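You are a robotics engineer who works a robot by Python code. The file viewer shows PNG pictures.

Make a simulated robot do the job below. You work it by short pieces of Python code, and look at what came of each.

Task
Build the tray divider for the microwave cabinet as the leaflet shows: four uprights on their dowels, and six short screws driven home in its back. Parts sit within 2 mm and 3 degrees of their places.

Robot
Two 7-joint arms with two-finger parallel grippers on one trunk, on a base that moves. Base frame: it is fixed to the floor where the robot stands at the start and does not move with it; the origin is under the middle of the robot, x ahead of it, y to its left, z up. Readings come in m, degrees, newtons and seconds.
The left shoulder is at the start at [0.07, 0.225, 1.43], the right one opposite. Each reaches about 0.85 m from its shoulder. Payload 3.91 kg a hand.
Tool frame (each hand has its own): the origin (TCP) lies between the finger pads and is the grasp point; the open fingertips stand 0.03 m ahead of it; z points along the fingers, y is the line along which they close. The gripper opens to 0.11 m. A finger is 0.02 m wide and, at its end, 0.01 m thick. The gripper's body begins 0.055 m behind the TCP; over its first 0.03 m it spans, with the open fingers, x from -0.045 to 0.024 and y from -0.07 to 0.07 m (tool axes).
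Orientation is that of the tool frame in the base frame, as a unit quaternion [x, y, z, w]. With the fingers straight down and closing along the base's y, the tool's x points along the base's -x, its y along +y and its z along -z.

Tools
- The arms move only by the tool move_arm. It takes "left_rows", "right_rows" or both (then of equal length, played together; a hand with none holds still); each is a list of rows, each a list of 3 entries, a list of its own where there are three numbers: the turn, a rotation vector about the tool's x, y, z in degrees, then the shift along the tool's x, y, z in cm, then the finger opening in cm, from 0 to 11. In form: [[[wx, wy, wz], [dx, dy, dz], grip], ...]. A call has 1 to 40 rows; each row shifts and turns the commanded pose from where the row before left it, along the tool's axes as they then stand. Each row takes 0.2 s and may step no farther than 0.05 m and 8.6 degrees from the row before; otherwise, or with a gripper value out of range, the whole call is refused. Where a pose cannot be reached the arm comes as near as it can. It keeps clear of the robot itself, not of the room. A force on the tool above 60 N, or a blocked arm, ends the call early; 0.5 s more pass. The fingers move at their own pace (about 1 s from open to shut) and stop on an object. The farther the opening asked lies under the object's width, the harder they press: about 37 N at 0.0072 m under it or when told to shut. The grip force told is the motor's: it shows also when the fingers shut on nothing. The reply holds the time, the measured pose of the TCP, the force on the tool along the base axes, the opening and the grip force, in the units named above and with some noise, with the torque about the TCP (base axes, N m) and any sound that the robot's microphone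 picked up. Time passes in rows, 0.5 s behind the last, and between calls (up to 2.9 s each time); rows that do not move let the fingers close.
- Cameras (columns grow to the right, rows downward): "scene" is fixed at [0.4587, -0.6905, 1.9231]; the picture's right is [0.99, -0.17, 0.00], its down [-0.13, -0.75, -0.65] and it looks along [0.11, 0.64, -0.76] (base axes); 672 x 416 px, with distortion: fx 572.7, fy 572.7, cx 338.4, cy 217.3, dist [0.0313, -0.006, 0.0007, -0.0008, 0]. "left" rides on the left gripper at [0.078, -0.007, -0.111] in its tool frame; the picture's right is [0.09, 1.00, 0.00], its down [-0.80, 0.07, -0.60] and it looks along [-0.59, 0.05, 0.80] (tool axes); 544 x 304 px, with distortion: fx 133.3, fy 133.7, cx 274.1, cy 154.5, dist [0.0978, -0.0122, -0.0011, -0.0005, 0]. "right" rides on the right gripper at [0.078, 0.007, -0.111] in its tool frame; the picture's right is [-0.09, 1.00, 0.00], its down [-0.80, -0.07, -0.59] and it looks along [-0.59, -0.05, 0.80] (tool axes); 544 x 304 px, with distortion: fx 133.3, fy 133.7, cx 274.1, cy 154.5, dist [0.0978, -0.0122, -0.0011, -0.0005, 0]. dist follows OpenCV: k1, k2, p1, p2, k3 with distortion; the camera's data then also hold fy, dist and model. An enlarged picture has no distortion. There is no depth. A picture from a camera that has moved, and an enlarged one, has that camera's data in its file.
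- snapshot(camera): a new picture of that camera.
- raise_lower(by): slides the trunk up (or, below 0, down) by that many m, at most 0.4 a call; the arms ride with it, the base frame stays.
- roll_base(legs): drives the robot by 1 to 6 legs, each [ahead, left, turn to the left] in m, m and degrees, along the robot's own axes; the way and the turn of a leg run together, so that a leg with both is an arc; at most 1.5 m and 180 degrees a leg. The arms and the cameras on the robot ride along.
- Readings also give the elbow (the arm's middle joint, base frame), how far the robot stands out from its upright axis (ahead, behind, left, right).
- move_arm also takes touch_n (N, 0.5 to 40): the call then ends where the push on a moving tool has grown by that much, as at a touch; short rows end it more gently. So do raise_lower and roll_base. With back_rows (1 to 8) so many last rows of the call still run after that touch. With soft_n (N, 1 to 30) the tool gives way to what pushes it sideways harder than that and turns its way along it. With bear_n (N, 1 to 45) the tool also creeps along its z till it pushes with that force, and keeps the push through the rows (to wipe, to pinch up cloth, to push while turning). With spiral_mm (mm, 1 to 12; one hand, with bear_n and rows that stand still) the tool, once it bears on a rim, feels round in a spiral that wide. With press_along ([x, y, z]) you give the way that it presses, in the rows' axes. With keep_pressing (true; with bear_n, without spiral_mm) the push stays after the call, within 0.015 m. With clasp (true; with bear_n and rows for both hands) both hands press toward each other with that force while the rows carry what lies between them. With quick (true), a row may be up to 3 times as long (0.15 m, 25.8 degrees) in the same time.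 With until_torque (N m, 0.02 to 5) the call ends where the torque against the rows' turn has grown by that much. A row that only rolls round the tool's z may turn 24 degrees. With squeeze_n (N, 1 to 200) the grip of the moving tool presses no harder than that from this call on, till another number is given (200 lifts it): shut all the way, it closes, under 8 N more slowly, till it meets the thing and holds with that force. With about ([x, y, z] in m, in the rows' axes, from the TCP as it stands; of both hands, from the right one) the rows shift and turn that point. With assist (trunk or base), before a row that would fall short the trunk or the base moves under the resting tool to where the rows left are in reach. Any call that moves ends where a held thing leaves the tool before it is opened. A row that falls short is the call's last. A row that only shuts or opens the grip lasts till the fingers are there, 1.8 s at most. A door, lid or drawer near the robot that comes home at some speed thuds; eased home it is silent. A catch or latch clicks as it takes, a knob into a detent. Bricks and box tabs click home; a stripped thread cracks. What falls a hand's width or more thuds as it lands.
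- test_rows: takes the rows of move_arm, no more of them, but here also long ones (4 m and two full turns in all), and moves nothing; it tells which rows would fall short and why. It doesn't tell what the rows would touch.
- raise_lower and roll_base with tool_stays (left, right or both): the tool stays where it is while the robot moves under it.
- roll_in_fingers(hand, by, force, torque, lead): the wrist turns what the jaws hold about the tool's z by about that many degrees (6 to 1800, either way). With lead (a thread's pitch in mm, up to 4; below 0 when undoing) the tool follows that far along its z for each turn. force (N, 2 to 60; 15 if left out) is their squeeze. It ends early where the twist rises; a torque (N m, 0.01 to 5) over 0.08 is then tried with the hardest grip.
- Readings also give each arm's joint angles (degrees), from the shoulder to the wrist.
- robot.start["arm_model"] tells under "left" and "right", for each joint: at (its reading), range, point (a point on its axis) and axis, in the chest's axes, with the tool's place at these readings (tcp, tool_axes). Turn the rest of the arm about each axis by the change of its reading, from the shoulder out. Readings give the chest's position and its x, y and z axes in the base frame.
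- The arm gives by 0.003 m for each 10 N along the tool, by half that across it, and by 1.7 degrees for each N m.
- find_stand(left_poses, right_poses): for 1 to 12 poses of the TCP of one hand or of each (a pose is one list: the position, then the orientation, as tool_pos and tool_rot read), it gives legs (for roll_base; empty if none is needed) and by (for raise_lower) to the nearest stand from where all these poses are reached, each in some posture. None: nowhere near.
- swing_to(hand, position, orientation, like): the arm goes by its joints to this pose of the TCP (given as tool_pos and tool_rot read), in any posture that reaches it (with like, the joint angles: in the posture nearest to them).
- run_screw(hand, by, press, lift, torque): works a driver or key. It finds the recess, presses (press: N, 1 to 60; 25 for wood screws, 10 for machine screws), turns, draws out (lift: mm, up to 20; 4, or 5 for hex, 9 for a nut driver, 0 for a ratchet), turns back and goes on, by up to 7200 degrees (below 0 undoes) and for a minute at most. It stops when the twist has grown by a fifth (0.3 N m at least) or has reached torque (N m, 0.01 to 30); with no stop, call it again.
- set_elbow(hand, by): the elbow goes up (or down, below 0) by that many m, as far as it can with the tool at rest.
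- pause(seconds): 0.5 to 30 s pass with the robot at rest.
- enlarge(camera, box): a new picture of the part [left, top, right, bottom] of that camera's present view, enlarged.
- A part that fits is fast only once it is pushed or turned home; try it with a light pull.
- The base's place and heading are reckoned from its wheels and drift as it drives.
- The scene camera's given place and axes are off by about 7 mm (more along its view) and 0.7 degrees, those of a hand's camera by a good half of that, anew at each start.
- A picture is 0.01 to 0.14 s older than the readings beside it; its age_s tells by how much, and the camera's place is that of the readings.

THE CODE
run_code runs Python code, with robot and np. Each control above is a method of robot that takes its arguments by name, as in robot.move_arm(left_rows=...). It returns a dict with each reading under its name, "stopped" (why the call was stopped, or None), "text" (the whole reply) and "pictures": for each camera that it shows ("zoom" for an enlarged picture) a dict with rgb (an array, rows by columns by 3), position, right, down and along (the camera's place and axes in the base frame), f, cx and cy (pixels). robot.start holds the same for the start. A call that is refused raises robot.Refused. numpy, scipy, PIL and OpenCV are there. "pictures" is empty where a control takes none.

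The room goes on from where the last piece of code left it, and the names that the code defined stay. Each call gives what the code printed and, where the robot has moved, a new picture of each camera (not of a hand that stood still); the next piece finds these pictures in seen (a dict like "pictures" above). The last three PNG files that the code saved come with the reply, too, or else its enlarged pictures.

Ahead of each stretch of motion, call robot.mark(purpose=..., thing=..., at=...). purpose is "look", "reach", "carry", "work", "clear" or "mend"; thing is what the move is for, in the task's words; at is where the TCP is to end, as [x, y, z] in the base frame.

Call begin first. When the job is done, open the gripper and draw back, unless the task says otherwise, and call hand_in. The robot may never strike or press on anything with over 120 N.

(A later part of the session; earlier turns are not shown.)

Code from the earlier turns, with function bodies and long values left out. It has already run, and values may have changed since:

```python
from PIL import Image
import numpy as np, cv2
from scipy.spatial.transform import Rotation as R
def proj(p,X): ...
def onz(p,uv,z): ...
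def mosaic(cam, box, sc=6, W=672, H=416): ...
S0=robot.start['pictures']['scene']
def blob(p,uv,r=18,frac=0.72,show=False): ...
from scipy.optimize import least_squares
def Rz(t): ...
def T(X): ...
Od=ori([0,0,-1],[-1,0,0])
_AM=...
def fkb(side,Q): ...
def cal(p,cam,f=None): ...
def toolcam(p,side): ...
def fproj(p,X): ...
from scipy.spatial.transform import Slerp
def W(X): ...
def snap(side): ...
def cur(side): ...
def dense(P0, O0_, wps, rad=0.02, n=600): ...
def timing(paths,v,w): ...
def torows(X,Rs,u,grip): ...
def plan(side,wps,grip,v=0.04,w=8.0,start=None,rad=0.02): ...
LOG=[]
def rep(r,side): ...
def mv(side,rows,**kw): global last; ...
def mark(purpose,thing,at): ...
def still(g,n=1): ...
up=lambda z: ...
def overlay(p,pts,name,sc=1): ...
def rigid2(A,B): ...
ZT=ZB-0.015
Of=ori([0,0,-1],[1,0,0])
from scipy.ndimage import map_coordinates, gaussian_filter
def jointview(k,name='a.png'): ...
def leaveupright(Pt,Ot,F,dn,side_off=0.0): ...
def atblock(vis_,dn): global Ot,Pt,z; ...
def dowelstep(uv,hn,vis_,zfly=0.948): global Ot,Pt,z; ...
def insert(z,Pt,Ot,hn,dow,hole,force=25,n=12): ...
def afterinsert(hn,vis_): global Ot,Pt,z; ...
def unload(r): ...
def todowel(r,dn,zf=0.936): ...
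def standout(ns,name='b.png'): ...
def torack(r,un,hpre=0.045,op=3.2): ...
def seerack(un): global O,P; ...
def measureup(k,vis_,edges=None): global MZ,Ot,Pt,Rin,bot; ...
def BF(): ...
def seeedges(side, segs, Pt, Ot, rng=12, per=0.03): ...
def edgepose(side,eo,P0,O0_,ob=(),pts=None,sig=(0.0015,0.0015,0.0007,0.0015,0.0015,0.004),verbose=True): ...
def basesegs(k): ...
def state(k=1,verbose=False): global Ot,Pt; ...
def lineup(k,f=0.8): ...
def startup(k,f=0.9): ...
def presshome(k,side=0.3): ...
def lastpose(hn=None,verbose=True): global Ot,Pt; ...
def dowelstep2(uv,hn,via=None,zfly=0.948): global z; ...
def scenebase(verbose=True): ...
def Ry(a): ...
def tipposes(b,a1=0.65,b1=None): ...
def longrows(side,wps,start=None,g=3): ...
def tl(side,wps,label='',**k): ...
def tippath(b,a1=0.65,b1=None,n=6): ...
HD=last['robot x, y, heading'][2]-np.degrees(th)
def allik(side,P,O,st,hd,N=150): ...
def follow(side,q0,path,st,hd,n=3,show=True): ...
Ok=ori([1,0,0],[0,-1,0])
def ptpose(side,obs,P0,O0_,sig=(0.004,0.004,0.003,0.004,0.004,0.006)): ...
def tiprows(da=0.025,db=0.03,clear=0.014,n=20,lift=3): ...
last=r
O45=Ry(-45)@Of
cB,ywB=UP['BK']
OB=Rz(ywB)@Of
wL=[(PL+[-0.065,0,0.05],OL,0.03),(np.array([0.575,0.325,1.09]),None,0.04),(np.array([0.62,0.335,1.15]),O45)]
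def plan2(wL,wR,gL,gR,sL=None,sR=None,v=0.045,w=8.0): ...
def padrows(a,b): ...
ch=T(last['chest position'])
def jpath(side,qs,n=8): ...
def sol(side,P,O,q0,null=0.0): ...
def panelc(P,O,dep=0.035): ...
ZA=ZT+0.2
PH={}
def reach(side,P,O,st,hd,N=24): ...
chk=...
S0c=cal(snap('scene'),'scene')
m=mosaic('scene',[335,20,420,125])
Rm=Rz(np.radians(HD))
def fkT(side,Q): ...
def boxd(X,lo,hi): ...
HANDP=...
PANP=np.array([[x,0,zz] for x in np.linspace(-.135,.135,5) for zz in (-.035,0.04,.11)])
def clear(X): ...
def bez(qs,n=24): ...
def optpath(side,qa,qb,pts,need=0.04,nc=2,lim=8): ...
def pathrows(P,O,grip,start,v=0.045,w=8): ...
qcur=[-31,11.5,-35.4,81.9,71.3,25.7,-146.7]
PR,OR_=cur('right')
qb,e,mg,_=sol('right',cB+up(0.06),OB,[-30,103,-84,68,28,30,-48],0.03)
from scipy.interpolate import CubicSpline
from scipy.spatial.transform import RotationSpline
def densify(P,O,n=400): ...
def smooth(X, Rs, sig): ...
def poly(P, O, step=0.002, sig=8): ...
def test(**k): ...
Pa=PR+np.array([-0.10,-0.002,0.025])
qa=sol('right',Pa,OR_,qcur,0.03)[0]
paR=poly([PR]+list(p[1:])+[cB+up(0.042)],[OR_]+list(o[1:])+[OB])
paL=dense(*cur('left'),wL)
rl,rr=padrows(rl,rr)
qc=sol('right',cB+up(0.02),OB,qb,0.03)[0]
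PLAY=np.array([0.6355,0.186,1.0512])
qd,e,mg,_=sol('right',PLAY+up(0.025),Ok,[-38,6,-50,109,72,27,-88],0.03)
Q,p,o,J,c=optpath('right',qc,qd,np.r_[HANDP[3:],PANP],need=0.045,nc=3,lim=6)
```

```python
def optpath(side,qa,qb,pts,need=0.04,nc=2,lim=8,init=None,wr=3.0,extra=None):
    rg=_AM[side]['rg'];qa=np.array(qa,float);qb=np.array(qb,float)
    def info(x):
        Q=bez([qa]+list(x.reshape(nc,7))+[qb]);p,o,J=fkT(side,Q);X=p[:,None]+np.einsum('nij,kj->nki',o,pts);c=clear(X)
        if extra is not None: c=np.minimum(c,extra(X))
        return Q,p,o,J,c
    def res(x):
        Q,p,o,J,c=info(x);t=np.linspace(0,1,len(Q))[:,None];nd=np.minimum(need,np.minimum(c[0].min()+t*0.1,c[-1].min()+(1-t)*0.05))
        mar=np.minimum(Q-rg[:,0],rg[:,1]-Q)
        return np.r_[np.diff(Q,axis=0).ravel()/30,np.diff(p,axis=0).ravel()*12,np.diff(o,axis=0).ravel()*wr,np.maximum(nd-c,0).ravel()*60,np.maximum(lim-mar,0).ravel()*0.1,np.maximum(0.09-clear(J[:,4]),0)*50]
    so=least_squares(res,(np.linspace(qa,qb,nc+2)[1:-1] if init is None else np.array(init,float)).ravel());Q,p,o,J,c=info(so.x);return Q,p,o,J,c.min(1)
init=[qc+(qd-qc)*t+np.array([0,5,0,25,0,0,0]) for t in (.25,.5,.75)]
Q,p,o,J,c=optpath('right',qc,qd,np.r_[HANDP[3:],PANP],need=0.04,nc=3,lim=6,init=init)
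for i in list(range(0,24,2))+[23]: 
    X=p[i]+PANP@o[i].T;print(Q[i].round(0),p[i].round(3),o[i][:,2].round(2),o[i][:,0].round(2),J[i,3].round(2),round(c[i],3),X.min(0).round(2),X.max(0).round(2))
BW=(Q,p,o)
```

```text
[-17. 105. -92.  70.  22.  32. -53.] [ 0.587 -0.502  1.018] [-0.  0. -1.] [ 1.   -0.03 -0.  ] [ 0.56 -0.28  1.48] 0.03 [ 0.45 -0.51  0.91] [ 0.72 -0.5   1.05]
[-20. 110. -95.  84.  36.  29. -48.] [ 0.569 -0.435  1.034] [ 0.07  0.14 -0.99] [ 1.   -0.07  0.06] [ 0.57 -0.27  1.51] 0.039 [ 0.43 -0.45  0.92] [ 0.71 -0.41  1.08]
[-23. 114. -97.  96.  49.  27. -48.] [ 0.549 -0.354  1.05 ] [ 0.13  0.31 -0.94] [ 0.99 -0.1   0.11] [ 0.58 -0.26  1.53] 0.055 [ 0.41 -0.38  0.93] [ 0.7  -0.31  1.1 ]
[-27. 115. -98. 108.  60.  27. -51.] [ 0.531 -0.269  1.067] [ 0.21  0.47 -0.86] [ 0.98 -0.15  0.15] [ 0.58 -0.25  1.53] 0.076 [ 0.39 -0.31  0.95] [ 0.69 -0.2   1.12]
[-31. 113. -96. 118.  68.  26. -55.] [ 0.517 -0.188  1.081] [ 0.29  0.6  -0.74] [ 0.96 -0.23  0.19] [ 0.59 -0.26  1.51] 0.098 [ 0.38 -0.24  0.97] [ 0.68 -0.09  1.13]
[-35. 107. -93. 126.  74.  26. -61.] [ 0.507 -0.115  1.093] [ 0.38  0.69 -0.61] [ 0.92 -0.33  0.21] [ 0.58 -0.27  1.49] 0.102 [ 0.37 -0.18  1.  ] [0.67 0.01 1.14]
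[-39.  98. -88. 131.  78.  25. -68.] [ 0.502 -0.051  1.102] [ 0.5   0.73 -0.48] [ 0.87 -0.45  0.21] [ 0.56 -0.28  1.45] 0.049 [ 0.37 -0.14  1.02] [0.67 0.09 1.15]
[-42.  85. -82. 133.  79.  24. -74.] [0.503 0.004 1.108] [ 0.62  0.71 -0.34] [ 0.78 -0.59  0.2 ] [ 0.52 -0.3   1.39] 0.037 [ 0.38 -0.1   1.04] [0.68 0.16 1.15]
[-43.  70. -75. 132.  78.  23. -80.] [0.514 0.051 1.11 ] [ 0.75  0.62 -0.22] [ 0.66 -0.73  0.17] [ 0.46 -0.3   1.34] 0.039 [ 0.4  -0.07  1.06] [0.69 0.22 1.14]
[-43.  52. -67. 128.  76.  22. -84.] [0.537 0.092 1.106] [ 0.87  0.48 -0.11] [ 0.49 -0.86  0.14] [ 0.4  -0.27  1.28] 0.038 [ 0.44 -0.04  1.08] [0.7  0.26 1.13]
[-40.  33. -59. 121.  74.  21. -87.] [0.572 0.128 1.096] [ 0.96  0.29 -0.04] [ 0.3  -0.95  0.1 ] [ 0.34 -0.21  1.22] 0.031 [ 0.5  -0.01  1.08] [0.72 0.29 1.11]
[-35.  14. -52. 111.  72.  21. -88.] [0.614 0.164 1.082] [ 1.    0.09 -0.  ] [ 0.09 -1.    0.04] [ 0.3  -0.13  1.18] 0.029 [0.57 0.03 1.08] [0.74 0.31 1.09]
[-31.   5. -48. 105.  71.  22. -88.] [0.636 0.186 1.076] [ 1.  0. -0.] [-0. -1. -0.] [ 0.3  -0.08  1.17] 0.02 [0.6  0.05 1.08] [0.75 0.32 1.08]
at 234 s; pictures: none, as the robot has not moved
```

```python
print(last['text'][-900:])
for zz in (1.1,1.15,1.2,1.25): print(zz,(Rm.T@(T(onz(S0c,(143,112),zz))-ch)).round(3),(Rm.T@(T(onz(S0c,(100,95),zz))-ch)).round(3))
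PLW=np.array([0.62,0.335,1.15])
def extra(X):
    Xc=(X-ch)@Rm;d1=boxd(Xc,(-0.2,-0.16,-0.36),(0.11,0.16,0.2))
    Xl=(X-PLW)@O45;d2=np.minimum(boxd(Xl,(-0.01,-0.03,-0.06),(0.01,0.03,0.03)),boxd(Xl,(-0.05,-0.07,-0.3),(0.1,0.07,-0.055)))
    return np.minimum(d1,d2)
Q,p,o,J,c=optpath('right',qc,qd,np.r_[HANDP[3:],PANP],need=0.04,nc=3,lim=6,init=init,extra=extra)
for i in list(range(0,24,2))+[23]: 
    X=p[i]+PANP@o[i].T;print(Q[i].round(0),p[i].round(3),o[i][:,2].round(2),o[i][:,0].round(2),J[i,3].round(2),round(c[i],3),extra(X).min().round(3),X.min(0).round(2),X.max(0).round(2))
BW=(Q,p,o)
```

```text
.26, -0.12]
left_grip_width: 0.0146
left_finger_force: 36.9
left_joint angles: [25.0, 12.3, -116.4, 61.7, 79.1, -12.6, -128.8]
left_elbow: [0.0963, 0.59, 1.1566]
right_tool_pos: [0.567, 0.3369, 0.9485]
right_tool_rot: [0.686, 0.152, 0.695, -0.155]
right_wrist_force: [-2.4, 2.3, 6.1]
right_mean force: [-0.99, 1.79, 4.51]
right_moment: [-0.04, -0.1, -0.02]
right_grip_width: 0.015
right_finger_force: 36.8
right_joint angles: [-31.0, 11.5, -35.4, 81.9, 71.3, 25.7, -146.7]
right_elbow: [0.3381, 0.034, 1.1671]
left joints allow a turn about the tool's z of: [40.0, -360.0]
right joints allow a turn about the tool's z of: [160.0, -30.0]
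trunk travel left (down, up): [-0.925, 0.015]
robot x, y, heading: [0.1742, 0.2666, 49.2]
stands out: [0.442, 0.265, 0.352, 0.348]
chest position: [0.1763, 0.2679, 1.4311]
chest axes: [[0.6552, 0.7555, 0.0002], [-0.7555, 0.6552, -0.0001], [-0.0002, -0.0001, 1.0]]
1.1 [ 0.084  0.049 -0.331] [ 0.08   0.175 -0.331]
1.15 [ 0.046 -0.004 -0.281] [ 0.042  0.114 -0.281]
1.2 [ 0.007 -0.057 -0.231] [ 0.004  0.053 -0.231]
1.25 [-0.031 -0.11  -0.181] [-0.034 -0.007 -0.181]
[-17. 105. -92.  70.  22.  32. -53.] [ 0.587 -0.502  1.018] [-0.  0. -1.] [ 1.   -0.03 -0.  ] [ 0.56 -0.28  1.48] 0.03 0.52 [ 0.45 -0.51  0.91] [ 0.72 -0.5   1.05]
[-25. 107. -95.  82.  45.  31. -53.] [ 0.549 -0.421  1.029] [ 0.06  0.23 -0.97] [1.   0.07 0.07] [ 0.57 -0.27  1.49] 0.039 0.445 [ 0.41 -0.44  0.91] [ 0.69 -0.39  1.07]
[-29. 104. -96.  87.  60.  35. -57.] [ 0.523 -0.333  1.03 ] [ 0.09  0.49 -0.87] [0.98 0.12 0.17] [ 0.57 -0.27  1.48] 0.045 0.353 [ 0.39 -0.37  0.91] [ 0.66 -0.26  1.08]
[-29.  98. -94.  90.  69.  42. -62.] [ 0.503 -0.249  1.025] [ 0.11  0.72 -0.68] [0.94 0.14 0.3 ] [ 0.56 -0.29  1.45] 0.051 0.267 [ 0.37 -0.29  0.91] [ 0.64 -0.15  1.09]
[-28.  88. -91.  90.  74.  49. -68.] [ 0.49  -0.169  1.018] [ 0.13  0.89 -0.44] [0.88 0.1  0.46] [ 0.54 -0.29  1.41] 0.06 0.183 [ 0.37 -0.21  0.91] [ 0.62 -0.06  1.09]
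[-26.  77. -87.  89.  77.  54. -72.] [ 0.485 -0.092  1.012] [ 0.17  0.97 -0.19] [ 0.81 -0.02  0.59] [ 0.51 -0.29  1.35] 0.045 0.115 [ 0.37 -0.13  0.91] [0.61 0.02 1.1 ]
[-23.  66. -82.  88.  78.  58. -75.] [ 0.49  -0.015  1.011] [0.23 0.97 0.04] [ 0.73 -0.2   0.65] [ 0.49 -0.28  1.3 ] 0.037 0.094 [ 0.38 -0.08  0.92] [0.61 0.12 1.1 ]
[-22.  54. -77.  87.  78.  58. -77.] [0.504 0.059 1.019] [0.34 0.91 0.23] [ 0.66 -0.41  0.63] [ 0.46 -0.25  1.25] 0.042 0.09 [ 0.4  -0.03  0.93] [0.63 0.21 1.13]
[-21.  43. -72.  88.  78.  54. -77.] [0.527 0.122 1.035] [0.5  0.79 0.36] [ 0.59 -0.61  0.53] [ 0.43 -0.22  1.21] 0.027 0.091 [0.43 0.01 0.95] [0.66 0.29 1.15]
[-22.  32. -67.  91.  78.  47. -77.] [0.557 0.169 1.056] [0.69 0.6  0.4 ] [ 0.49 -0.8   0.36] [ 0.4  -0.18  1.18] 0.029 0.059 [0.47 0.04 0.99] [0.7  0.34 1.15]
[-24.  21. -61.  95.  76.  38. -79.] [0.59  0.192 1.071] [0.88 0.36 0.32] [ 0.33 -0.93  0.17] [ 0.36 -0.14  1.17] 0.025 0.039 [0.52 0.05 1.04] [0.73 0.36 1.13]
[-29.  10. -53. 101.  74.  27. -84.] [0.621 0.194 1.077] [0.99 0.11 0.12] [ 0.11 -0.99  0.03] [ 0.32 -0.1   1.16] 0.022 0.045 [0.57 0.06 1.07] [0.74 0.34 1.09]
[-31.   5. -48. 105.  71.  22. -88.] [0.636 0.186 1.076] [ 1.  0. -0.] [-0. -1. -0.] [ 0.3  -0.08  1.17] 0.02 0.057 [0.6  0.05 1.08] [0.75 0.32 1.08]
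at 234 s; pictures: none, as the robot has not moved
```

```python
def extra(X):
    Xc=(X-ch)@Rm;d1=boxd(Xc,(-0.1,-0.14,-0.25),(0.13,0.14,0.2))
    Xl=(X-PLW)@O45;d2=np.minimum(boxd(Xl,(-0.01,-0.03,-0.06),(0.01,0.03,0.03)),boxd(Xl,(-0.05,-0.07,-0.3),(0.1,0.07,-0.055)))
    return np.minimum(d1,d2)
Q,p,o,J,c=optpath('right',qc,qd,np.r_[HANDP[3:],PANP],need=0.04,nc=3,lim=6,init=init,extra=extra)
BW=(Q,p,o);print(c.round(3));print(p[::3].round(3))
mark('clear','tray divider',PR+np.array([-0.1,0,0.025]))
r=robot.move_arm(left_rows=still(3.2,1),right_rows=still(3.2,1));last=r;rep(r,'left');rep(r,'right')
PR,OR_=cur('right');PLc,OLc=cur('left');print(PR,PLc)
```

```text
[0.03  0.034 0.04  0.05  0.063 0.077 0.091 0.105 0.119 0.131 0.096 0.066 0.045 0.039 0.037 0.041 0.035 0.032 0.041 0.04  0.038 0.035 0.03  0.02 ]
[[ 0.587 -0.502  1.018]
 [ 0.556 -0.394  1.043]
 [ 0.523 -0.265  1.071]
 [ 0.506 -0.143  1.095]
 [ 0.506 -0.045  1.111]
 [ 0.523  0.029  1.117]
 [ 0.56   0.087  1.109]
 [ 0.609  0.14   1.089]]
left stopped None | pos [0.6565 0.3074 0.9492] F [0.2 0.9 0.3] M [ 0.02 -0.01 -0.02] w 0.0317 0.0 q [25.0, 12.6, -116.4, 62.4, 79.3, -12.5, -129.3] trunk 0.015
    ["left joints allow a turn about the tool's z of: [40.0, -360.0]", "right joints allow a turn about the tool's z of: [170.0, -30.0]"]
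right stopped None | pos [0.6551 0.0655 0.951 ] F [-0.7  0.9  0.6] M [ 0.02 -0.01  0.02] w 0.0318 0.1 q [-31.5, 11.8, -35.7, 83.0, 71.3, 25.1, -147.1] trunk 0.015
    ["left joints allow a turn about the tool's z of: [40.0, -360.0]", "right joints allow a turn about the tool's z of: [170.0, -30.0]"]
[0.65321127 0.06617166 0.94992178] [0.65585025 0.30808195 0.94979078]
at 237 s; pictures: scene, right, left
```

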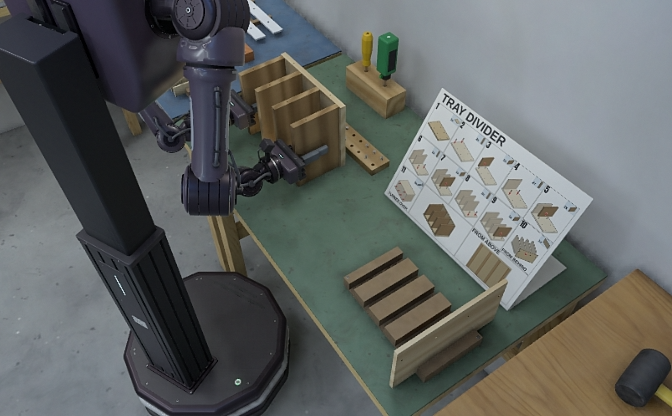

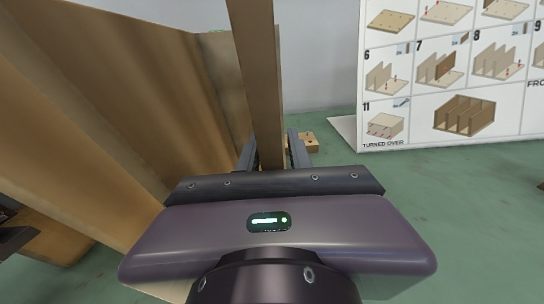

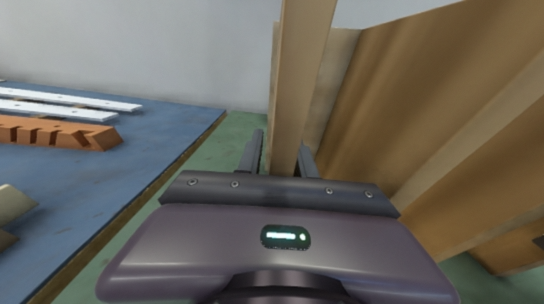

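```python
qcur=r['right_joint angles']
Pa=PR+np.array([-0.10,-0.001,0.025]);qa=sol('right',Pa,OR_,qcur,0.03)[0]
Q,p,o,J,c=optpath('right',qa,qb,HANDP,need=0.045,wr=0.5)
p=p+(cB+up(0.06)-p[-1])
paR=poly([PR]+list(p[1:])+[cB+up(0.042)],[OR_]+list(o[1:])+[OB])
paL=dense(PLc,OLc,wL)
rr=torows(*paR,timing([paR],0.045,8),3.2);rl=torows(*paL,timing([paL],0.03,7),3.2)
print(paR[0][::25].round(3))
print(len(rr),len(rl),'min clearance',clear(paR[0][55:,None]+np.einsum('nij,kj->nki',paR[1].as_matrix()[55:],HANDP)).min())
rl,rr=padrows(rl,rr);t=robot.test_rows(left_rows=rl,right_rows=rr)['text'];print(t)
if t.startswith('every'):
    mark('reach','back panel',cB+up(0.042))
    r=robot.move_arm(left_rows=rl,right_rows=rr);last=r;rep(r,'left');rep(r,'right')
```

```text
[[ 0.653  0.066  0.95 ]
 [ 0.606  0.053  0.959]
 [ 0.562  0.036  0.966]
 [ 0.553 -0.006  0.961]
 [ 0.556 -0.056  0.957]
 [ 0.559 -0.106  0.955]
 [ 0.564 -0.156  0.957]
 [ 0.57  -0.205  0.963]
 [ 0.575 -0.254  0.972]
 [ 0.581 -0.303  0.984]
 [ 0.585 -0.35   0.999]
 [ 0.587 -0.398  1.015]
 [ 0.588 -0.445  1.034]
 [ 0.587 -0.489  1.05 ]]
23 11 min clearance 0.019096021424175103
every row is in reach
left stopped None | pos [0.6261 0.3358 1.1444] F [-0.8 -0.6 -0.1] M [-0.   -0.01 -0.02] w 0.0317 0.1 q [9.3, 34.2, -57.4, 135.3, 14.8, -75.6, -150.9] trunk 0.015
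    ["left joints allow a turn about the tool's z of: [180.0, -110.0]", "right joints allow a turn about the tool's z of: [310.0, -140.0]"]
right stopped None | pos [ 0.5903 -0.5012  1.0382] F [ 0.1 -0.4  1.3] M [ 0.02  0.02 -0.01] w 0.0318 0.1 q [-44.8, 106.9, -80.4, 69.6, 41.1, 27.6, -38.8] trunk 0.015
    ["left joints allow a turn about the tool's z of: [180.0, -110.0]", "right joints allow a turn about the tool's z of: [310.0, -140.0]"]
at 242 s; pictures: scene, right, left
```

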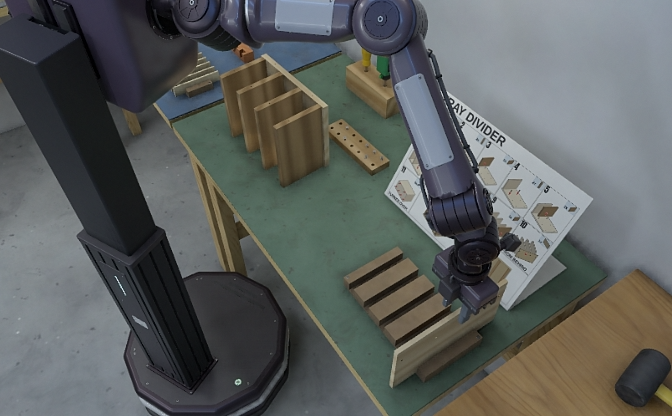

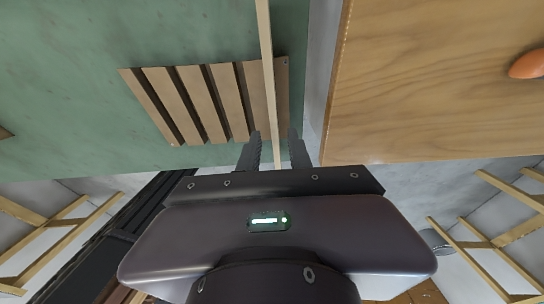

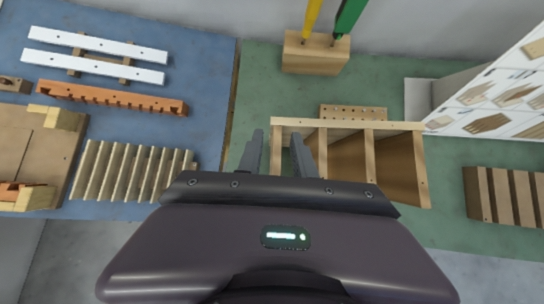

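```python
Pt,Ot=cur('right');print(Pt,np.degrees(R.from_matrix(OB.T@Ot).as_rotvec()).round(2))
mR=mosaic('right',[225,0,315,175],W=544,H=304);tcR=toolcam(mR,'right')
pts={f'{x},{y}':(cB+OB@np.array([x,y,0])-Pt)@Ot for x in (0,0.05,0.1,0.135) for y in (-.0045,.0045)}
overlay(tcR,pts,'a.png',1)
ms=mosaic('scene',[380,230,520,400]);MB=ms
pp={f'{x},{zz}':W(cB+OB@np.array([x,.0045,zz])) for x in (-.135,.135) for zz in (0,0.145)}
pp.update({f'h{i}':W(cB+OB@np.array([x,.0045,0.04])) for i,x in enumerate((-.1215,-.0405,.0405,.1215))})
pp.update({f'k{i}':W(cB+OB@np.array([x,.0045,0.1375])) for i,x in enumerate((-.081,.081))})
pp.update({f'f{i}':W(Pt+Ot@np.array([x,0.016+0.01,0.03])) for i,x in enumerate((-.01,.01))})
overlay(cal(ms,'scene'),pp,'b.png',1)
```

```text
[ 0.5889964  -0.50118744  1.03682223] [-0.11 -0.03  0.04]
at 242 s; pictures: a.png, b.png
```

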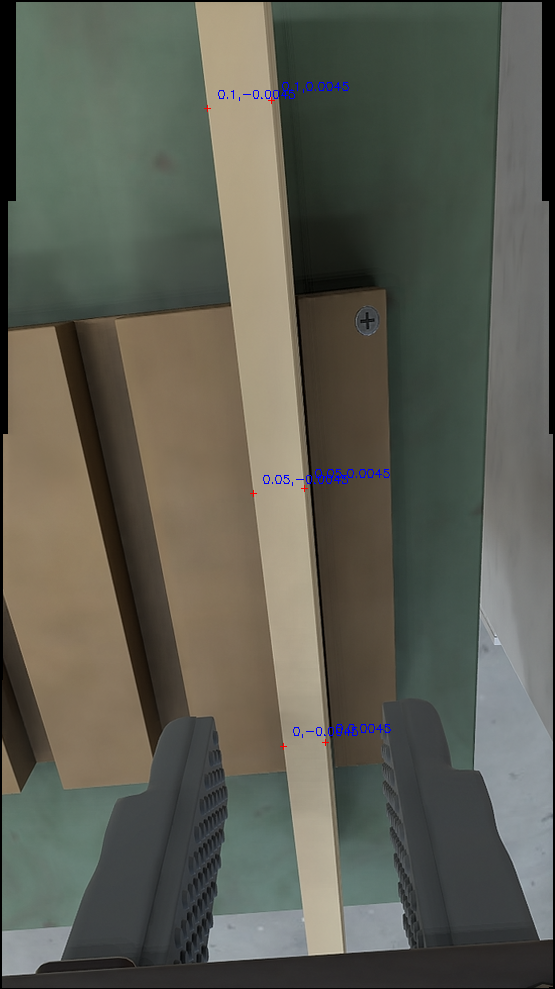

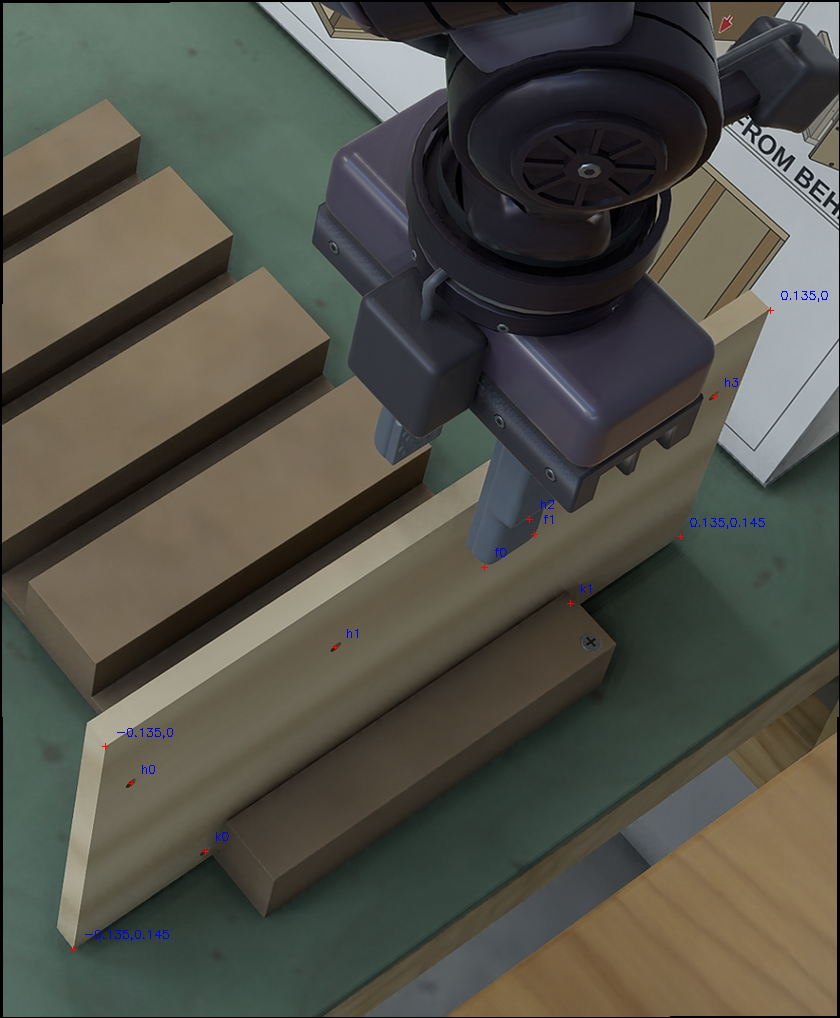

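```python
Pg=cB+up(-0.035)
mark('reach','back panel',Pg)
rows=plan('right',[(Pg,OB)],lambda u,P:3.2 if u<0.5 else 2.2,v=0.025,start=(Pt,Ot))+still(2.2,1)+still(0,1)
r=mv('right',rows)
Pt,Ot=cur('right');print(Pt)
```

```text
right stopped None | pos [ 0.5873 -0.5023  0.9636] F [ 0.9 -0.5  0.4] M [ 0.03 -0.01  0.  ] w 0.0088 36.8 q [-45.0, 95.5, -66.9, 61.3, 25.6, 30.1, -48.5] trunk 0.015
    ["right joints allow a turn about the tool's z of: [220.0, -120.0]"]
[ 0.58689865 -0.50162645  0.96438436]
at 245 s; pictures: scene, right
```

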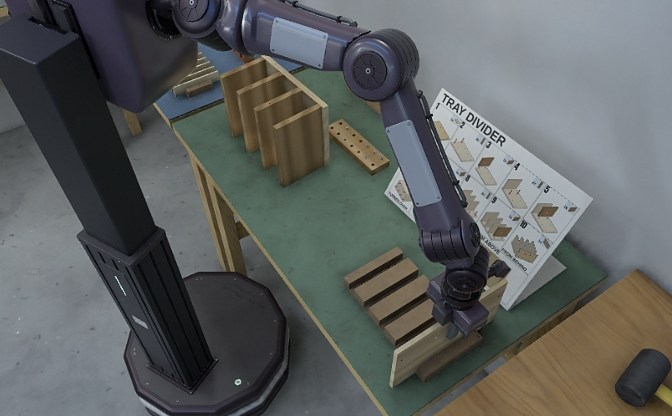

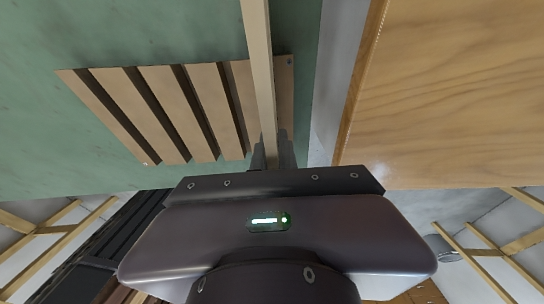

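```python
def scenepts(pts,rad=9,frac=0.7,verbose=True):
    out={}
    for n,X in pts.items():
        u,v=proj(cal(S0,'scene'),W(X));z=robot.enlarge(camera='scene',box=[u-56,v-34.67,u+56,v+34.67])['pictures']['zoom'];zc=cal(z,'scene');ce=fproj(zc,W(X)[None])[0]
        try: b,rr=blob(z,ce,rad+6,frac)
        except Exception: continue
        out[n]=T(onz(zc,b,X[2]))
        if verbose: print(n,out[n].round(4),((out[n]-X)*1000)[:2].round(2),round(rr,1))
    return out
PH2=scenepts(PH)
Q,p,o=BW
paC=poly([Pt,Pt+up(0.03)]+list(p),[Ot,Ot]+list(o),sig=6)
rows=torows(*paC,timing([paC],0.04,7.5),0)
print(len(rows));test(right_rows=rows)
X=paC[0][:,None]+np.einsum('nij,kj->nki',paC[1].as_matrix(),PANP)
print(np.c_[paC[0][:,:],X[...,2].min(1),clear(X).min(1)][:60:5].round(4))
```

```text
h5 [0.7426 0.2721 1.0467] [4.44 5.  ] 9.9
24
every row is in reach
[[ 0.5869 -0.5016  0.9644  0.8541 -0.0239]
 [ 0.5869 -0.5016  0.9744  0.8641 -0.0139]
 [ 0.5869 -0.5016  0.9845  0.8742 -0.0038]
 [ 0.5868 -0.5015  0.9944  0.8842  0.0062]
 [ 0.5866 -0.5009  1.004   0.8939  0.0159]
 [ 0.5859 -0.4986  1.0121  0.9018  0.0238]
 [ 0.5846 -0.4935  1.018   0.9068  0.0288]
 [ 0.5827 -0.4857  1.0217  0.9094  0.0314]
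 [ 0.5804 -0.4766  1.0243  0.9109  0.0329]
 [ 0.5779 -0.4672  1.0266  0.9122  0.0342]
 [ 0.5752 -0.4578  1.0288  0.9138  0.0358]
 [ 0.5724 -0.4484  1.031   0.9154  0.0374]]
at 245 s; pictures: scene, 1283_zoom.png, 1284_zoom.png, 1285_zoom.png
```

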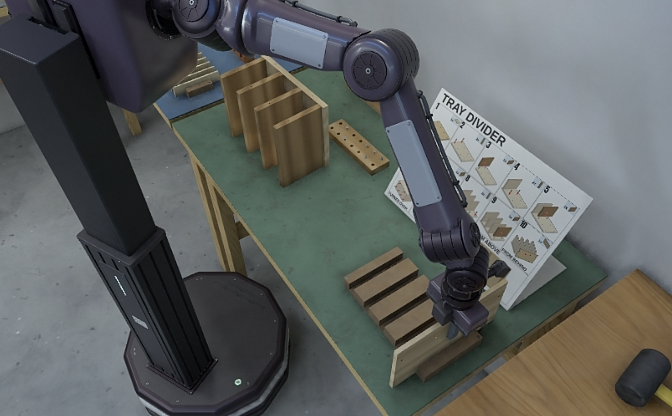

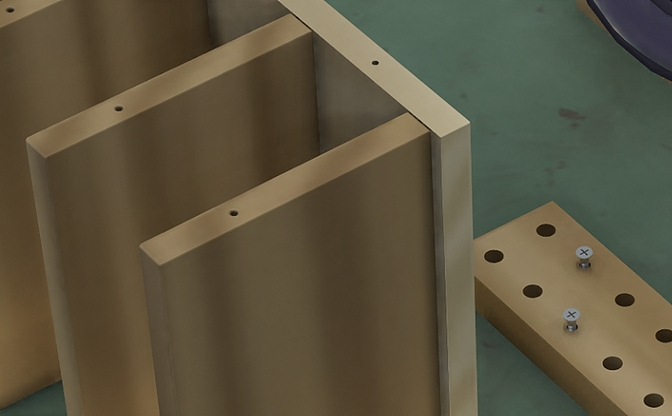

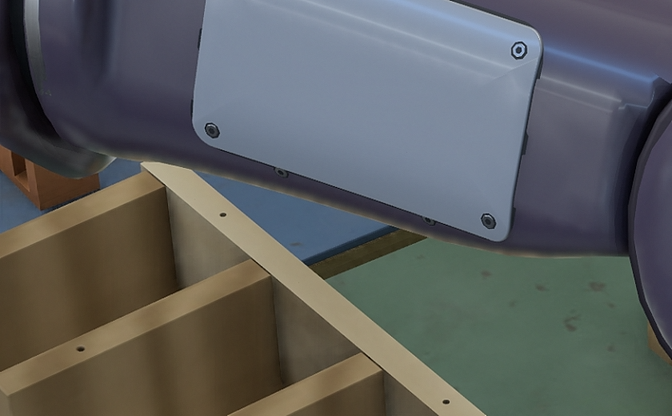

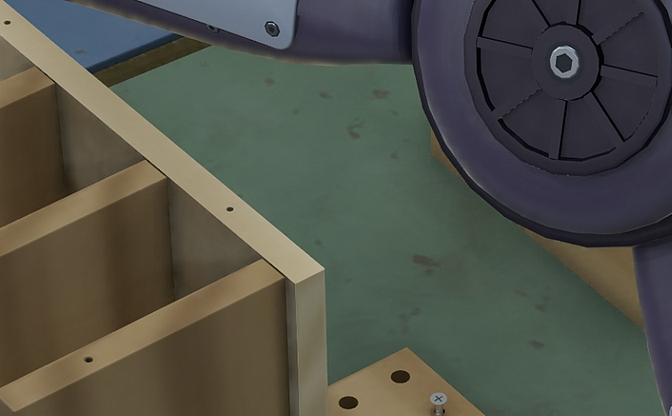

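```python
m=mosaic('scene',[210,45,400,195]);Image.fromarray(m['rgb']).save('m.png');MA2=m
mL=mosaic('left',[255,95,440,220],W=544,H=304);Image.fromarray(mL['rgb']).save('l.png')
print(LOG[-1]['text'][:200]);
```

```text
time: 244.5
left_tool_pos: [0.4233, 0.5705, 1.1442]
left_tool_rot: [0.904, 0.202, 0.367, -0.083]
left_wrist_force: [0.5, -0.7, 0.7]
left_mean force: [0.22, 0.01, -0.09]
left_moment: [-0.02, 0.0, -0.01
at 245 s; pictures: m.png, l.png
```

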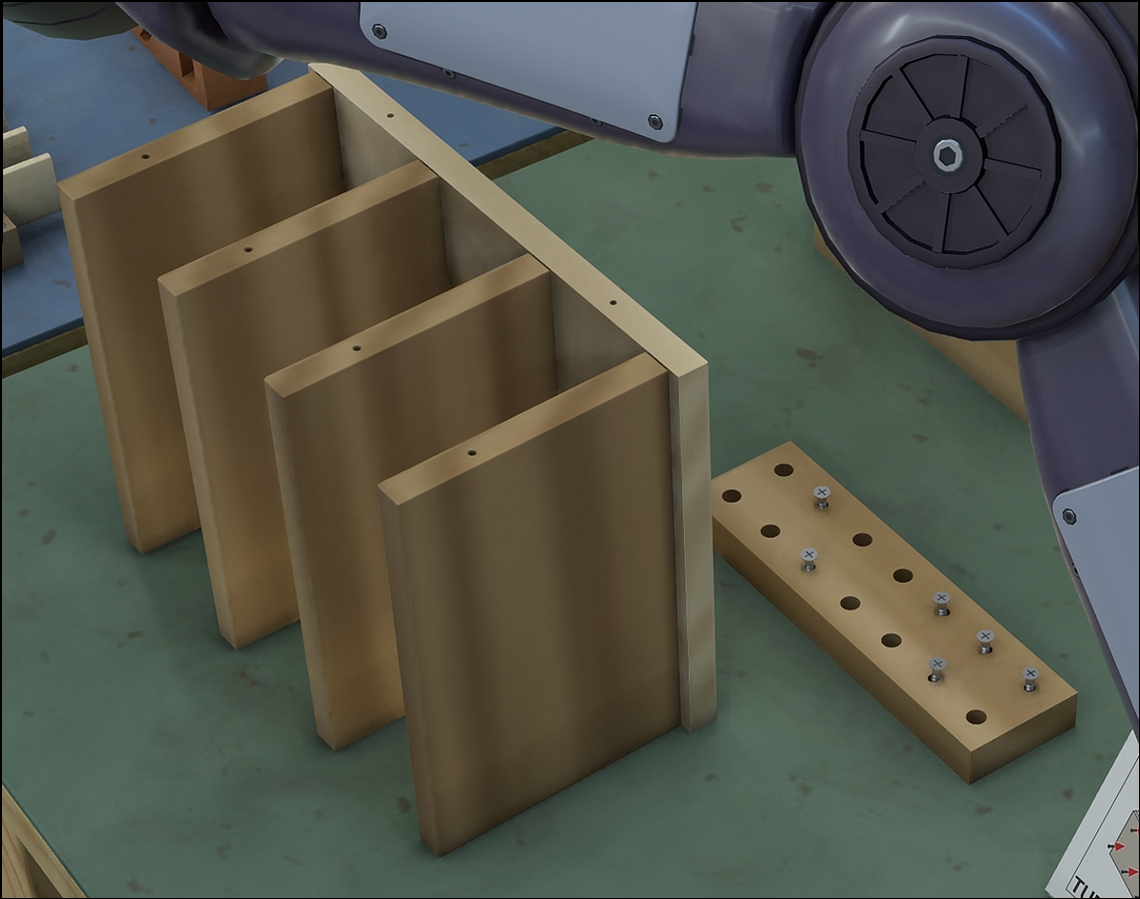

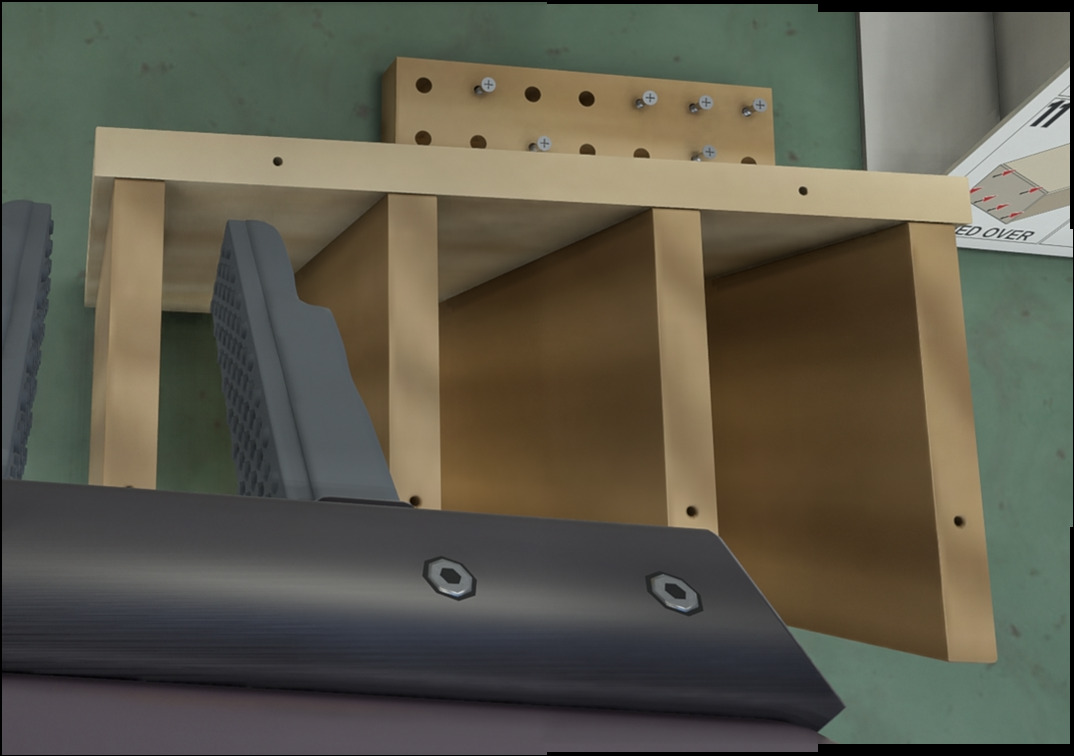

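```python
pc=cal(MA2,'scene')
hu={'h1':(145,156),'h2':(248,249),'h3':(357,348),'h4':(472,453),'h5':(390,115),'h6':(613,302)}
PHo=PH;PH={}
for n,uv in hu.items():
    b,rr=blob(MA2,uv,9,0.7);PH[n]=T(onz(pc,b,ZA));print(n,PH[n].round(4),((PH[n]-PHo[n])*1000).round(1))
# assembly frame: origin at the middle of the uprights' tops (near edge of the panel), x toward the base, y left
HM={'h1':(0.04,.1215),'h2':(0.04,.0405),'h3':(0.04,-.0405),'h4':(0.04,-.1215),'h5':(0.1375,.081),'h6':(0.1375,-.081)}
def fitasm(PH):
    ks=list(PH);t,f=rigid2([np.r_[HM[k],0] for k in ks],[PH[k] for k in ks])
    print('yaw',np.degrees(t).round(2),'origin',f([0,0,ZA]).round(4),'res mm',{k:((PH[k]-f(np.r_[HM[k],ZA]))[:2]*1000).round(2).tolist() for k in ks});return t,f
yA,fA=fitasm(PH)
pl=cal(mL,'left');PHL={}
for n,uv in {'h2':(415,500),'h3':(691,511),'h4':(958,521),'h5':(278,161),'h6':(803,190)}.items():
    b,rr=blob(mL,uv,10,0.7) if n!='h2' else (np.array(uv),0);PHL[n]=T(onz(pl,b,ZA))
yAL,fAL=fitasm(PHL)
```

```text
h1 [0.5974 0.3289 1.0467] [-43.3  20.9   0. ]
h2 [0.6004 0.2479 1.0467] [-40.1  20.8   0. ]
h3 [0.6033 0.1671 1.0467] [-36.9  20.9   0. ]
h4 [0.6061 0.0862 1.0467] [-33.8  21.    0. ]
h5 [0.6963 0.2917 1.0467] [-41.9  24.7   0. ]
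h6 [0.7023 0.1302 1.0467] [-35.3  24.7   0. ]
yaw 2.07 origin [0.5618 0.206  1.0467] res mm {'h1': [-0.04, -0.04], 'h2': [0.03, -0.09], 'h3': [-0.02, 0.07], 'h4': [-0.07, 0.13], 'h5': [-0.02, -0.2], 'h6': [0.12, 0.13]}
yaw 1.89 origin [0.5638 0.2043 1.0467] res mm {'h2': [-0.2, 0.37], 'h3': [-0.33, -0.08], 'h4': [-0.29, -0.51], 'h5': [0.24, 0.74], 'h6': [0.59, -0.52]}
at 245 s; pictures: none, as the robot has not moved
```

```python
DP=0.034
def laypose(z=0.0): return fA([DP,0,ZA+0.0045+z]),Rz(yA)@Ok
chk={'lay':laypose(),'layup':laypose(0.025),'drv':(np.array([0.977,0.19,1.05]),Od),'drvup':(np.array([0.977,0.19,1.12]),Od)}
for k in ['h1','h2','h3','h4','h5','h6']: chk[k]=(PH[k]+up(0.2),Of)
chk['h4u']=(PH['h4']+up(0.235),Of);chk['s']=(np.array([0.82,0.144,1.07]),Of);chk['su']=(np.array([0.79,0.115,1.28]),Of)
print(' '*16,list(chk))
for st,hd in [((0.273,0.167),24),((0.22,0.2),10),((0.2,0.25),0),((0.2,0.25),10),((0.2,0.22),20),((0.18,0.18),24),((0.23,0.11),35),((0.2,0.08),40),((0.2,0.05),45),((0.21,0.03),52),((0.17,0.12),35)]:
    s3=np.r_[st,1.43]
    print(st,hd,[int(reach('right',*v,s3,hd)[0]) for v in chk.values()])
tl('right',[(Pt+up(0.05),Ot),laypose(0.025)],'lay')
```

```text
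['lay', 'layup', 'drv', 'drvup', 'h1', 'h2', 'h3', 'h4', 'h5', 'h6', 'h4u', 's', 'su']
(0.273, 0.167) 24 [2, 4, 12, 6, 12, 16, 3, -70, 14, 9, -60, 12, 6]
(0.22, 0.2) 10 [10, 11, -110, -104, 3, 16, 13, 7, 7, 10, 7, 11, 8]
(0.2, 0.25) 0 [17, 18, -229, -226, -7, 14, 14, 9, -4, 11, 8, 4, 7]
(0.2, 0.25) 10 [17, 18, -62, -47, 11, 14, 10, 12, 12, 8, 11, 11, 6]
(0.2, 0.22) 20 [13, 14, -30, -9, 15, 13, 8, 6, 12, 8, 7, 12, 2]
(0.18, 0.18) 24 [8, 9, -45, -29, 14, 13, 7, 9, 11, 6, 10, 11, 2]
(0.23, 0.11) 35 [-11, -6, 19, 18, 15, 13, 8, -19, 11, 11, -15, 11, 8]
(0.2, 0.08) 40 [-14, -9, 17, 20, 13, 11, 8, 2, 10, 12, 3, 11, 9]
(0.2, 0.05) 45 [-43, -35, 21, 21, 12, 11, 9, 2, 9, 13, 2, 10, 10]
(0.21, 0.03) 52 [-70, -63, 27, 16, 11, 9, 9, -30, 7, 17, -15, 9, 13]
(0.17, 0.12) 35 [2, 3, -34, -10, 13, 11, 9, 8, 9, 10, 8, 11, 6]
lay :: every row is in reach
at 245 s; pictures: scene
```

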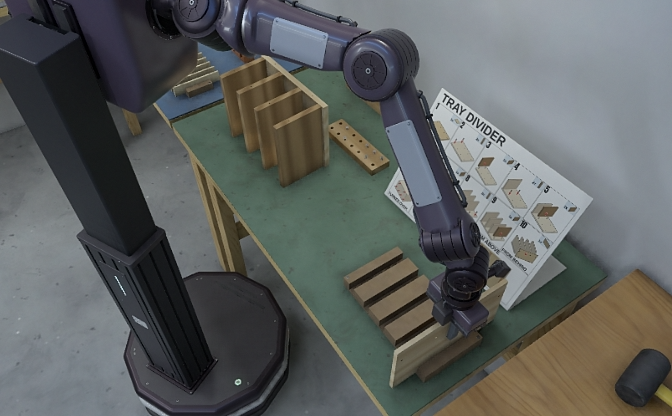

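```python
AO=fA([0,0,0])
def clear(X):
    d1=boxd(X,(0.44,-0.62,0.7),(1.04,0.47,0.878));d2=boxd((X-AO)@Rz(yA),(0,-0.135,0.8),(0.145,0.135,1.047))
    nl=np.array([-0.871,0,0.491]);Xl=np.stack([(X-np.array([0.761,0,0.847]))@nl,X[...,1],X[...,2]],-1);d3=boxd(Xl,(-0.3,-0.52,0.8),(0,-0.096,1.113))
    return np.minimum(np.minimum(d1,d2),d3)
PLW=cur('left')[0]
qc=sol('right',cB+up(0.025),OB,last['right_joint angles'],0.03)[0]
qd,e,mg,_=sol('right',*laypose(0.025),[-38,6,-50,109,72,27,-88],0.03);print(qc.round(0),qd.round(0),e,mg)
init=[qc+(qd-qc)*t+np.array([0,5,0,25,0,0,0]) for t in (.25,.5,.75)]
Q,p,o,J,c=optpath('right',qc,qd,np.r_[HANDP[3:],PANP],need=0.04,nc=3,lim=5,init=init,extra=extra)
for i in list(range(0,24,2))+[23]: 
    X=p[i]+PANP@o[i].T;print(Q[i].round(0),p[i].round(3),o[i][:,2].round(2),o[i][:,0].round(2),J[i,3].round(2),round(c[i],3),extra(X).min().round(3),X.min(0).round(2),X.max(0).round(2))
paC=poly([Pt,Pt+up(0.03)]+list(p),[Ot,Ot]+list(o),sig=6)
rows=torows(*paC,timing([paC],0.04,7.5),0)
Pl,Ol_=laypose(0.025)
ex_=longrows('right',[(laypose()[0],Ol_),(laypose()[0]+np.array([-0.004,0.004,0]),Ol_),(laypose()[0]+np.array([-0.04,0,0]),Ol_),(laypose()[0]+np.array([-0.08,0,0]),Ol_)],start=(Pl,Ol_),g=0)
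print(len(rows));test(right_rows=rows+ex_)
```

```text
[-23. 105. -89.  71.  27.  31. -49.] [-34.   2. -53. 103.  72.  27. -88.] 3.0457493603855563e-16 4.179248904781972
[-23. 105. -89.  71.  27.  31. -49.] [ 0.587 -0.502  1.023] [ 0. -0. -1.] [ 1.   -0.03  0.  ] [ 0.57 -0.27  1.48] 0.035 0.554 [ 0.45 -0.51  0.91] [ 0.72 -0.5   1.06]
[-24. 110. -93.  82.  38.  30. -45.] [ 0.575 -0.438  1.039] [ 0.06  0.15 -0.99] [ 1.   -0.07  0.05] [ 0.57 -0.26  1.51] 0.046 0.489 [ 0.44 -0.45  0.92] [ 0.72 -0.41  1.08]
[-25. 115. -95.  94.  50.  30. -43.] [ 0.559 -0.361  1.06 ] [ 0.12  0.32 -0.94] [ 0.99 -0.13  0.08] [ 0.58 -0.25  1.53] 0.068 0.409 [ 0.42 -0.39  0.95] [ 0.71 -0.31  1.1 ]
[-27. 117. -96. 106.  60.  30. -43.] [ 0.546 -0.279  1.08 ] [ 0.18  0.48 -0.86] [ 0.98 -0.2   0.1 ] [ 0.59 -0.25  1.54] 0.094 0.323 [ 0.41 -0.32  0.97] [ 0.7  -0.2   1.12]
[-30. 117. -96. 117.  68.  29. -45.] [ 0.538 -0.199  1.098] [ 0.27  0.61 -0.74] [ 0.95 -0.27  0.12] [ 0.59 -0.24  1.53] 0.122 0.236 [ 0.4  -0.26  1.  ] [ 0.7  -0.09  1.14]
[-33. 113. -93. 125.  74.  28. -49.] [ 0.533 -0.126  1.11 ] [ 0.37  0.71 -0.6 ] [ 0.92 -0.37  0.13] [ 0.59 -0.25  1.51] 0.11 0.163 [ 0.4  -0.2   1.03] [0.7  0.   1.15]
[-35. 104. -89. 131.  78.  27. -55.] [ 0.531 -0.064  1.118] [ 0.48  0.75 -0.46] [ 0.87 -0.48  0.12] [ 0.58 -0.27  1.48] 0.048 0.107 [ 0.4  -0.15  1.05] [0.7  0.08 1.15]
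[-37.  92. -84. 133.  80.  25. -61.] [ 0.531 -0.01   1.119] [ 0.6   0.73 -0.33] [ 0.79 -0.6   0.11] [ 0.55 -0.29  1.42] 0.036 0.069 [ 0.4  -0.12  1.07] [0.7  0.15 1.15]
[-39.  76. -77. 132.  80.  23. -69.] [0.535 0.038 1.115] [ 0.73  0.66 -0.2 ] [ 0.68 -0.73  0.08] [ 0.49 -0.3   1.36] 0.04 0.07 [ 0.42 -0.08  1.08] [0.71 0.21 1.13]
[-39.  57. -70. 128.  78.  21. -76.] [0.547 0.084 1.107] [ 0.85  0.52 -0.1 ] [ 0.53 -0.85  0.06] [ 0.43 -0.28  1.29] 0.032 0.066 [ 0.45 -0.05  1.09] [0.71 0.26 1.12]
[-38.  36. -62. 120.  75.  21. -82.] [0.566 0.129 1.093] [ 0.94  0.33 -0.04] [ 0.34 -0.94  0.04] [ 0.35 -0.22  1.22] 0.036 0.039 [ 0.49 -0.01  1.08] [0.71 0.29 1.1 ]
[-36.  13. -55. 110.  73.  24. -87.] [0.587 0.178 1.08 ] [ 0.99  0.13 -0.01] [ 0.13 -0.99  0.02] [ 0.3  -0.13  1.18] 0.029 0.05 [0.53 0.04 1.08] [0.71 0.33 1.08]
[-34.   2. -53. 103.  72.  27. -88.] [0.596 0.207 1.076] [ 1.    0.04 -0.  ] [ 0.04 -1.   -0.  ] [ 0.28 -0.07  1.17] 0.018 0.042 [0.56 0.07 1.08] [0.71 0.35 1.08]
24
right hand would fall short: row 28 (row 28: the arm would meet the robot's body; short by 0.03 m and 0.0 degrees; no clear posture reaches the last pose from here; it does with the base 0.0 m ahead and 0.1 to the left; it does with the tool turned by [-10.0, 19.0, 21.0] degrees about the base axes; with assist the robot looks for a place from which the rows are in reach)
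at 245 s; pictures: scene
```

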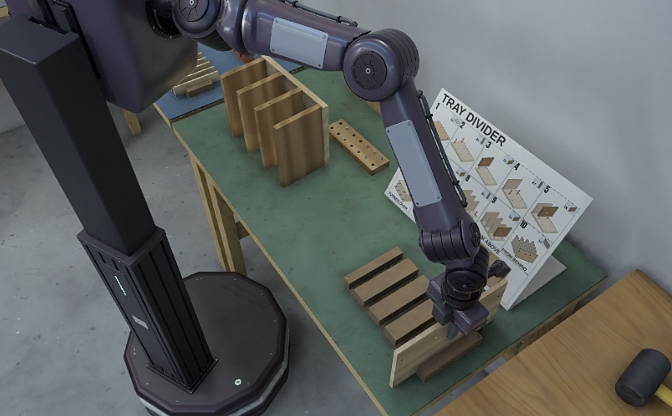

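```python
P1=Pt+up(0.036)
paC=poly([P1]+list(p),[Ot]+list(o),sig=6)
rows=[[[0,0,0],[0,0,-d],0] for d in (0.8,1.3,1.5)]+torows(*paC,timing([paC],0.04,7.5),0)+still(0,2)
t=robot.test_rows(right_rows=rows)['text'];print(len(rows),t)
if t.startswith('every'):
    mark('carry','back panel',laypose(0.025)[0])
    r=mv('right',rows)
```

```text
28 every row is in reach
right stopped None | pos [0.5952 0.2053 1.0761] F [ 0.6 -0.3 -2.7] M [-0.01  0.08  0.02] w 0.0088 37.3 q [-37.6, 1.1, -49.8, 104.8, 68.3, 29.8, -89.7] trunk 0.015
    ["right joints allow a turn about the tool's z of: [80.0, -80.0]"]
at 251 s; pictures: scene, right
```

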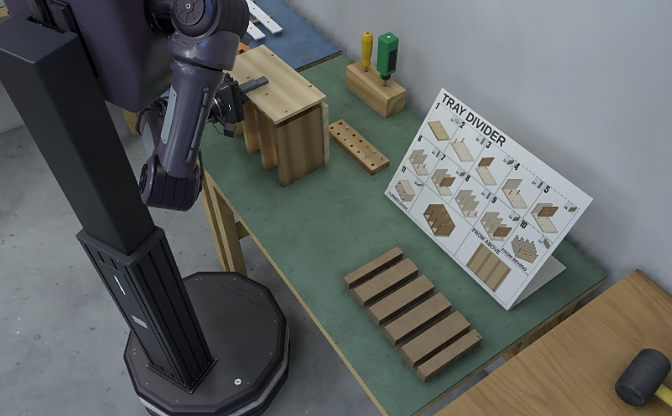

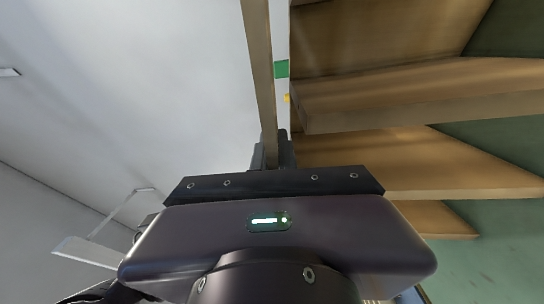

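```python
m=mosaic('scene',[210,40,345,195]);MA3=m;Image.fromarray(m['rgb']).save('m.png')
mL=mosaic('left',[240,80,470,230],W=544,H=304);Image.fromarray(mL['rgb']).save('l.png');ML3=mL
mR=mosaic('right',[225,0,330,175],W=544,H=304);Image.fromarray(mR['rgb']).save('r.png')
Pt,Ot=cur('right');print(Pt,np.degrees(R.from_matrix(Ot@laypose()[1].T).as_rotvec()).round(2))
```

```text
[0.59340627 0.20517304 1.07666513] [-0.05 -0.13  0.2 ]
at 251 s; pictures: m.png, l.png, r.png
```

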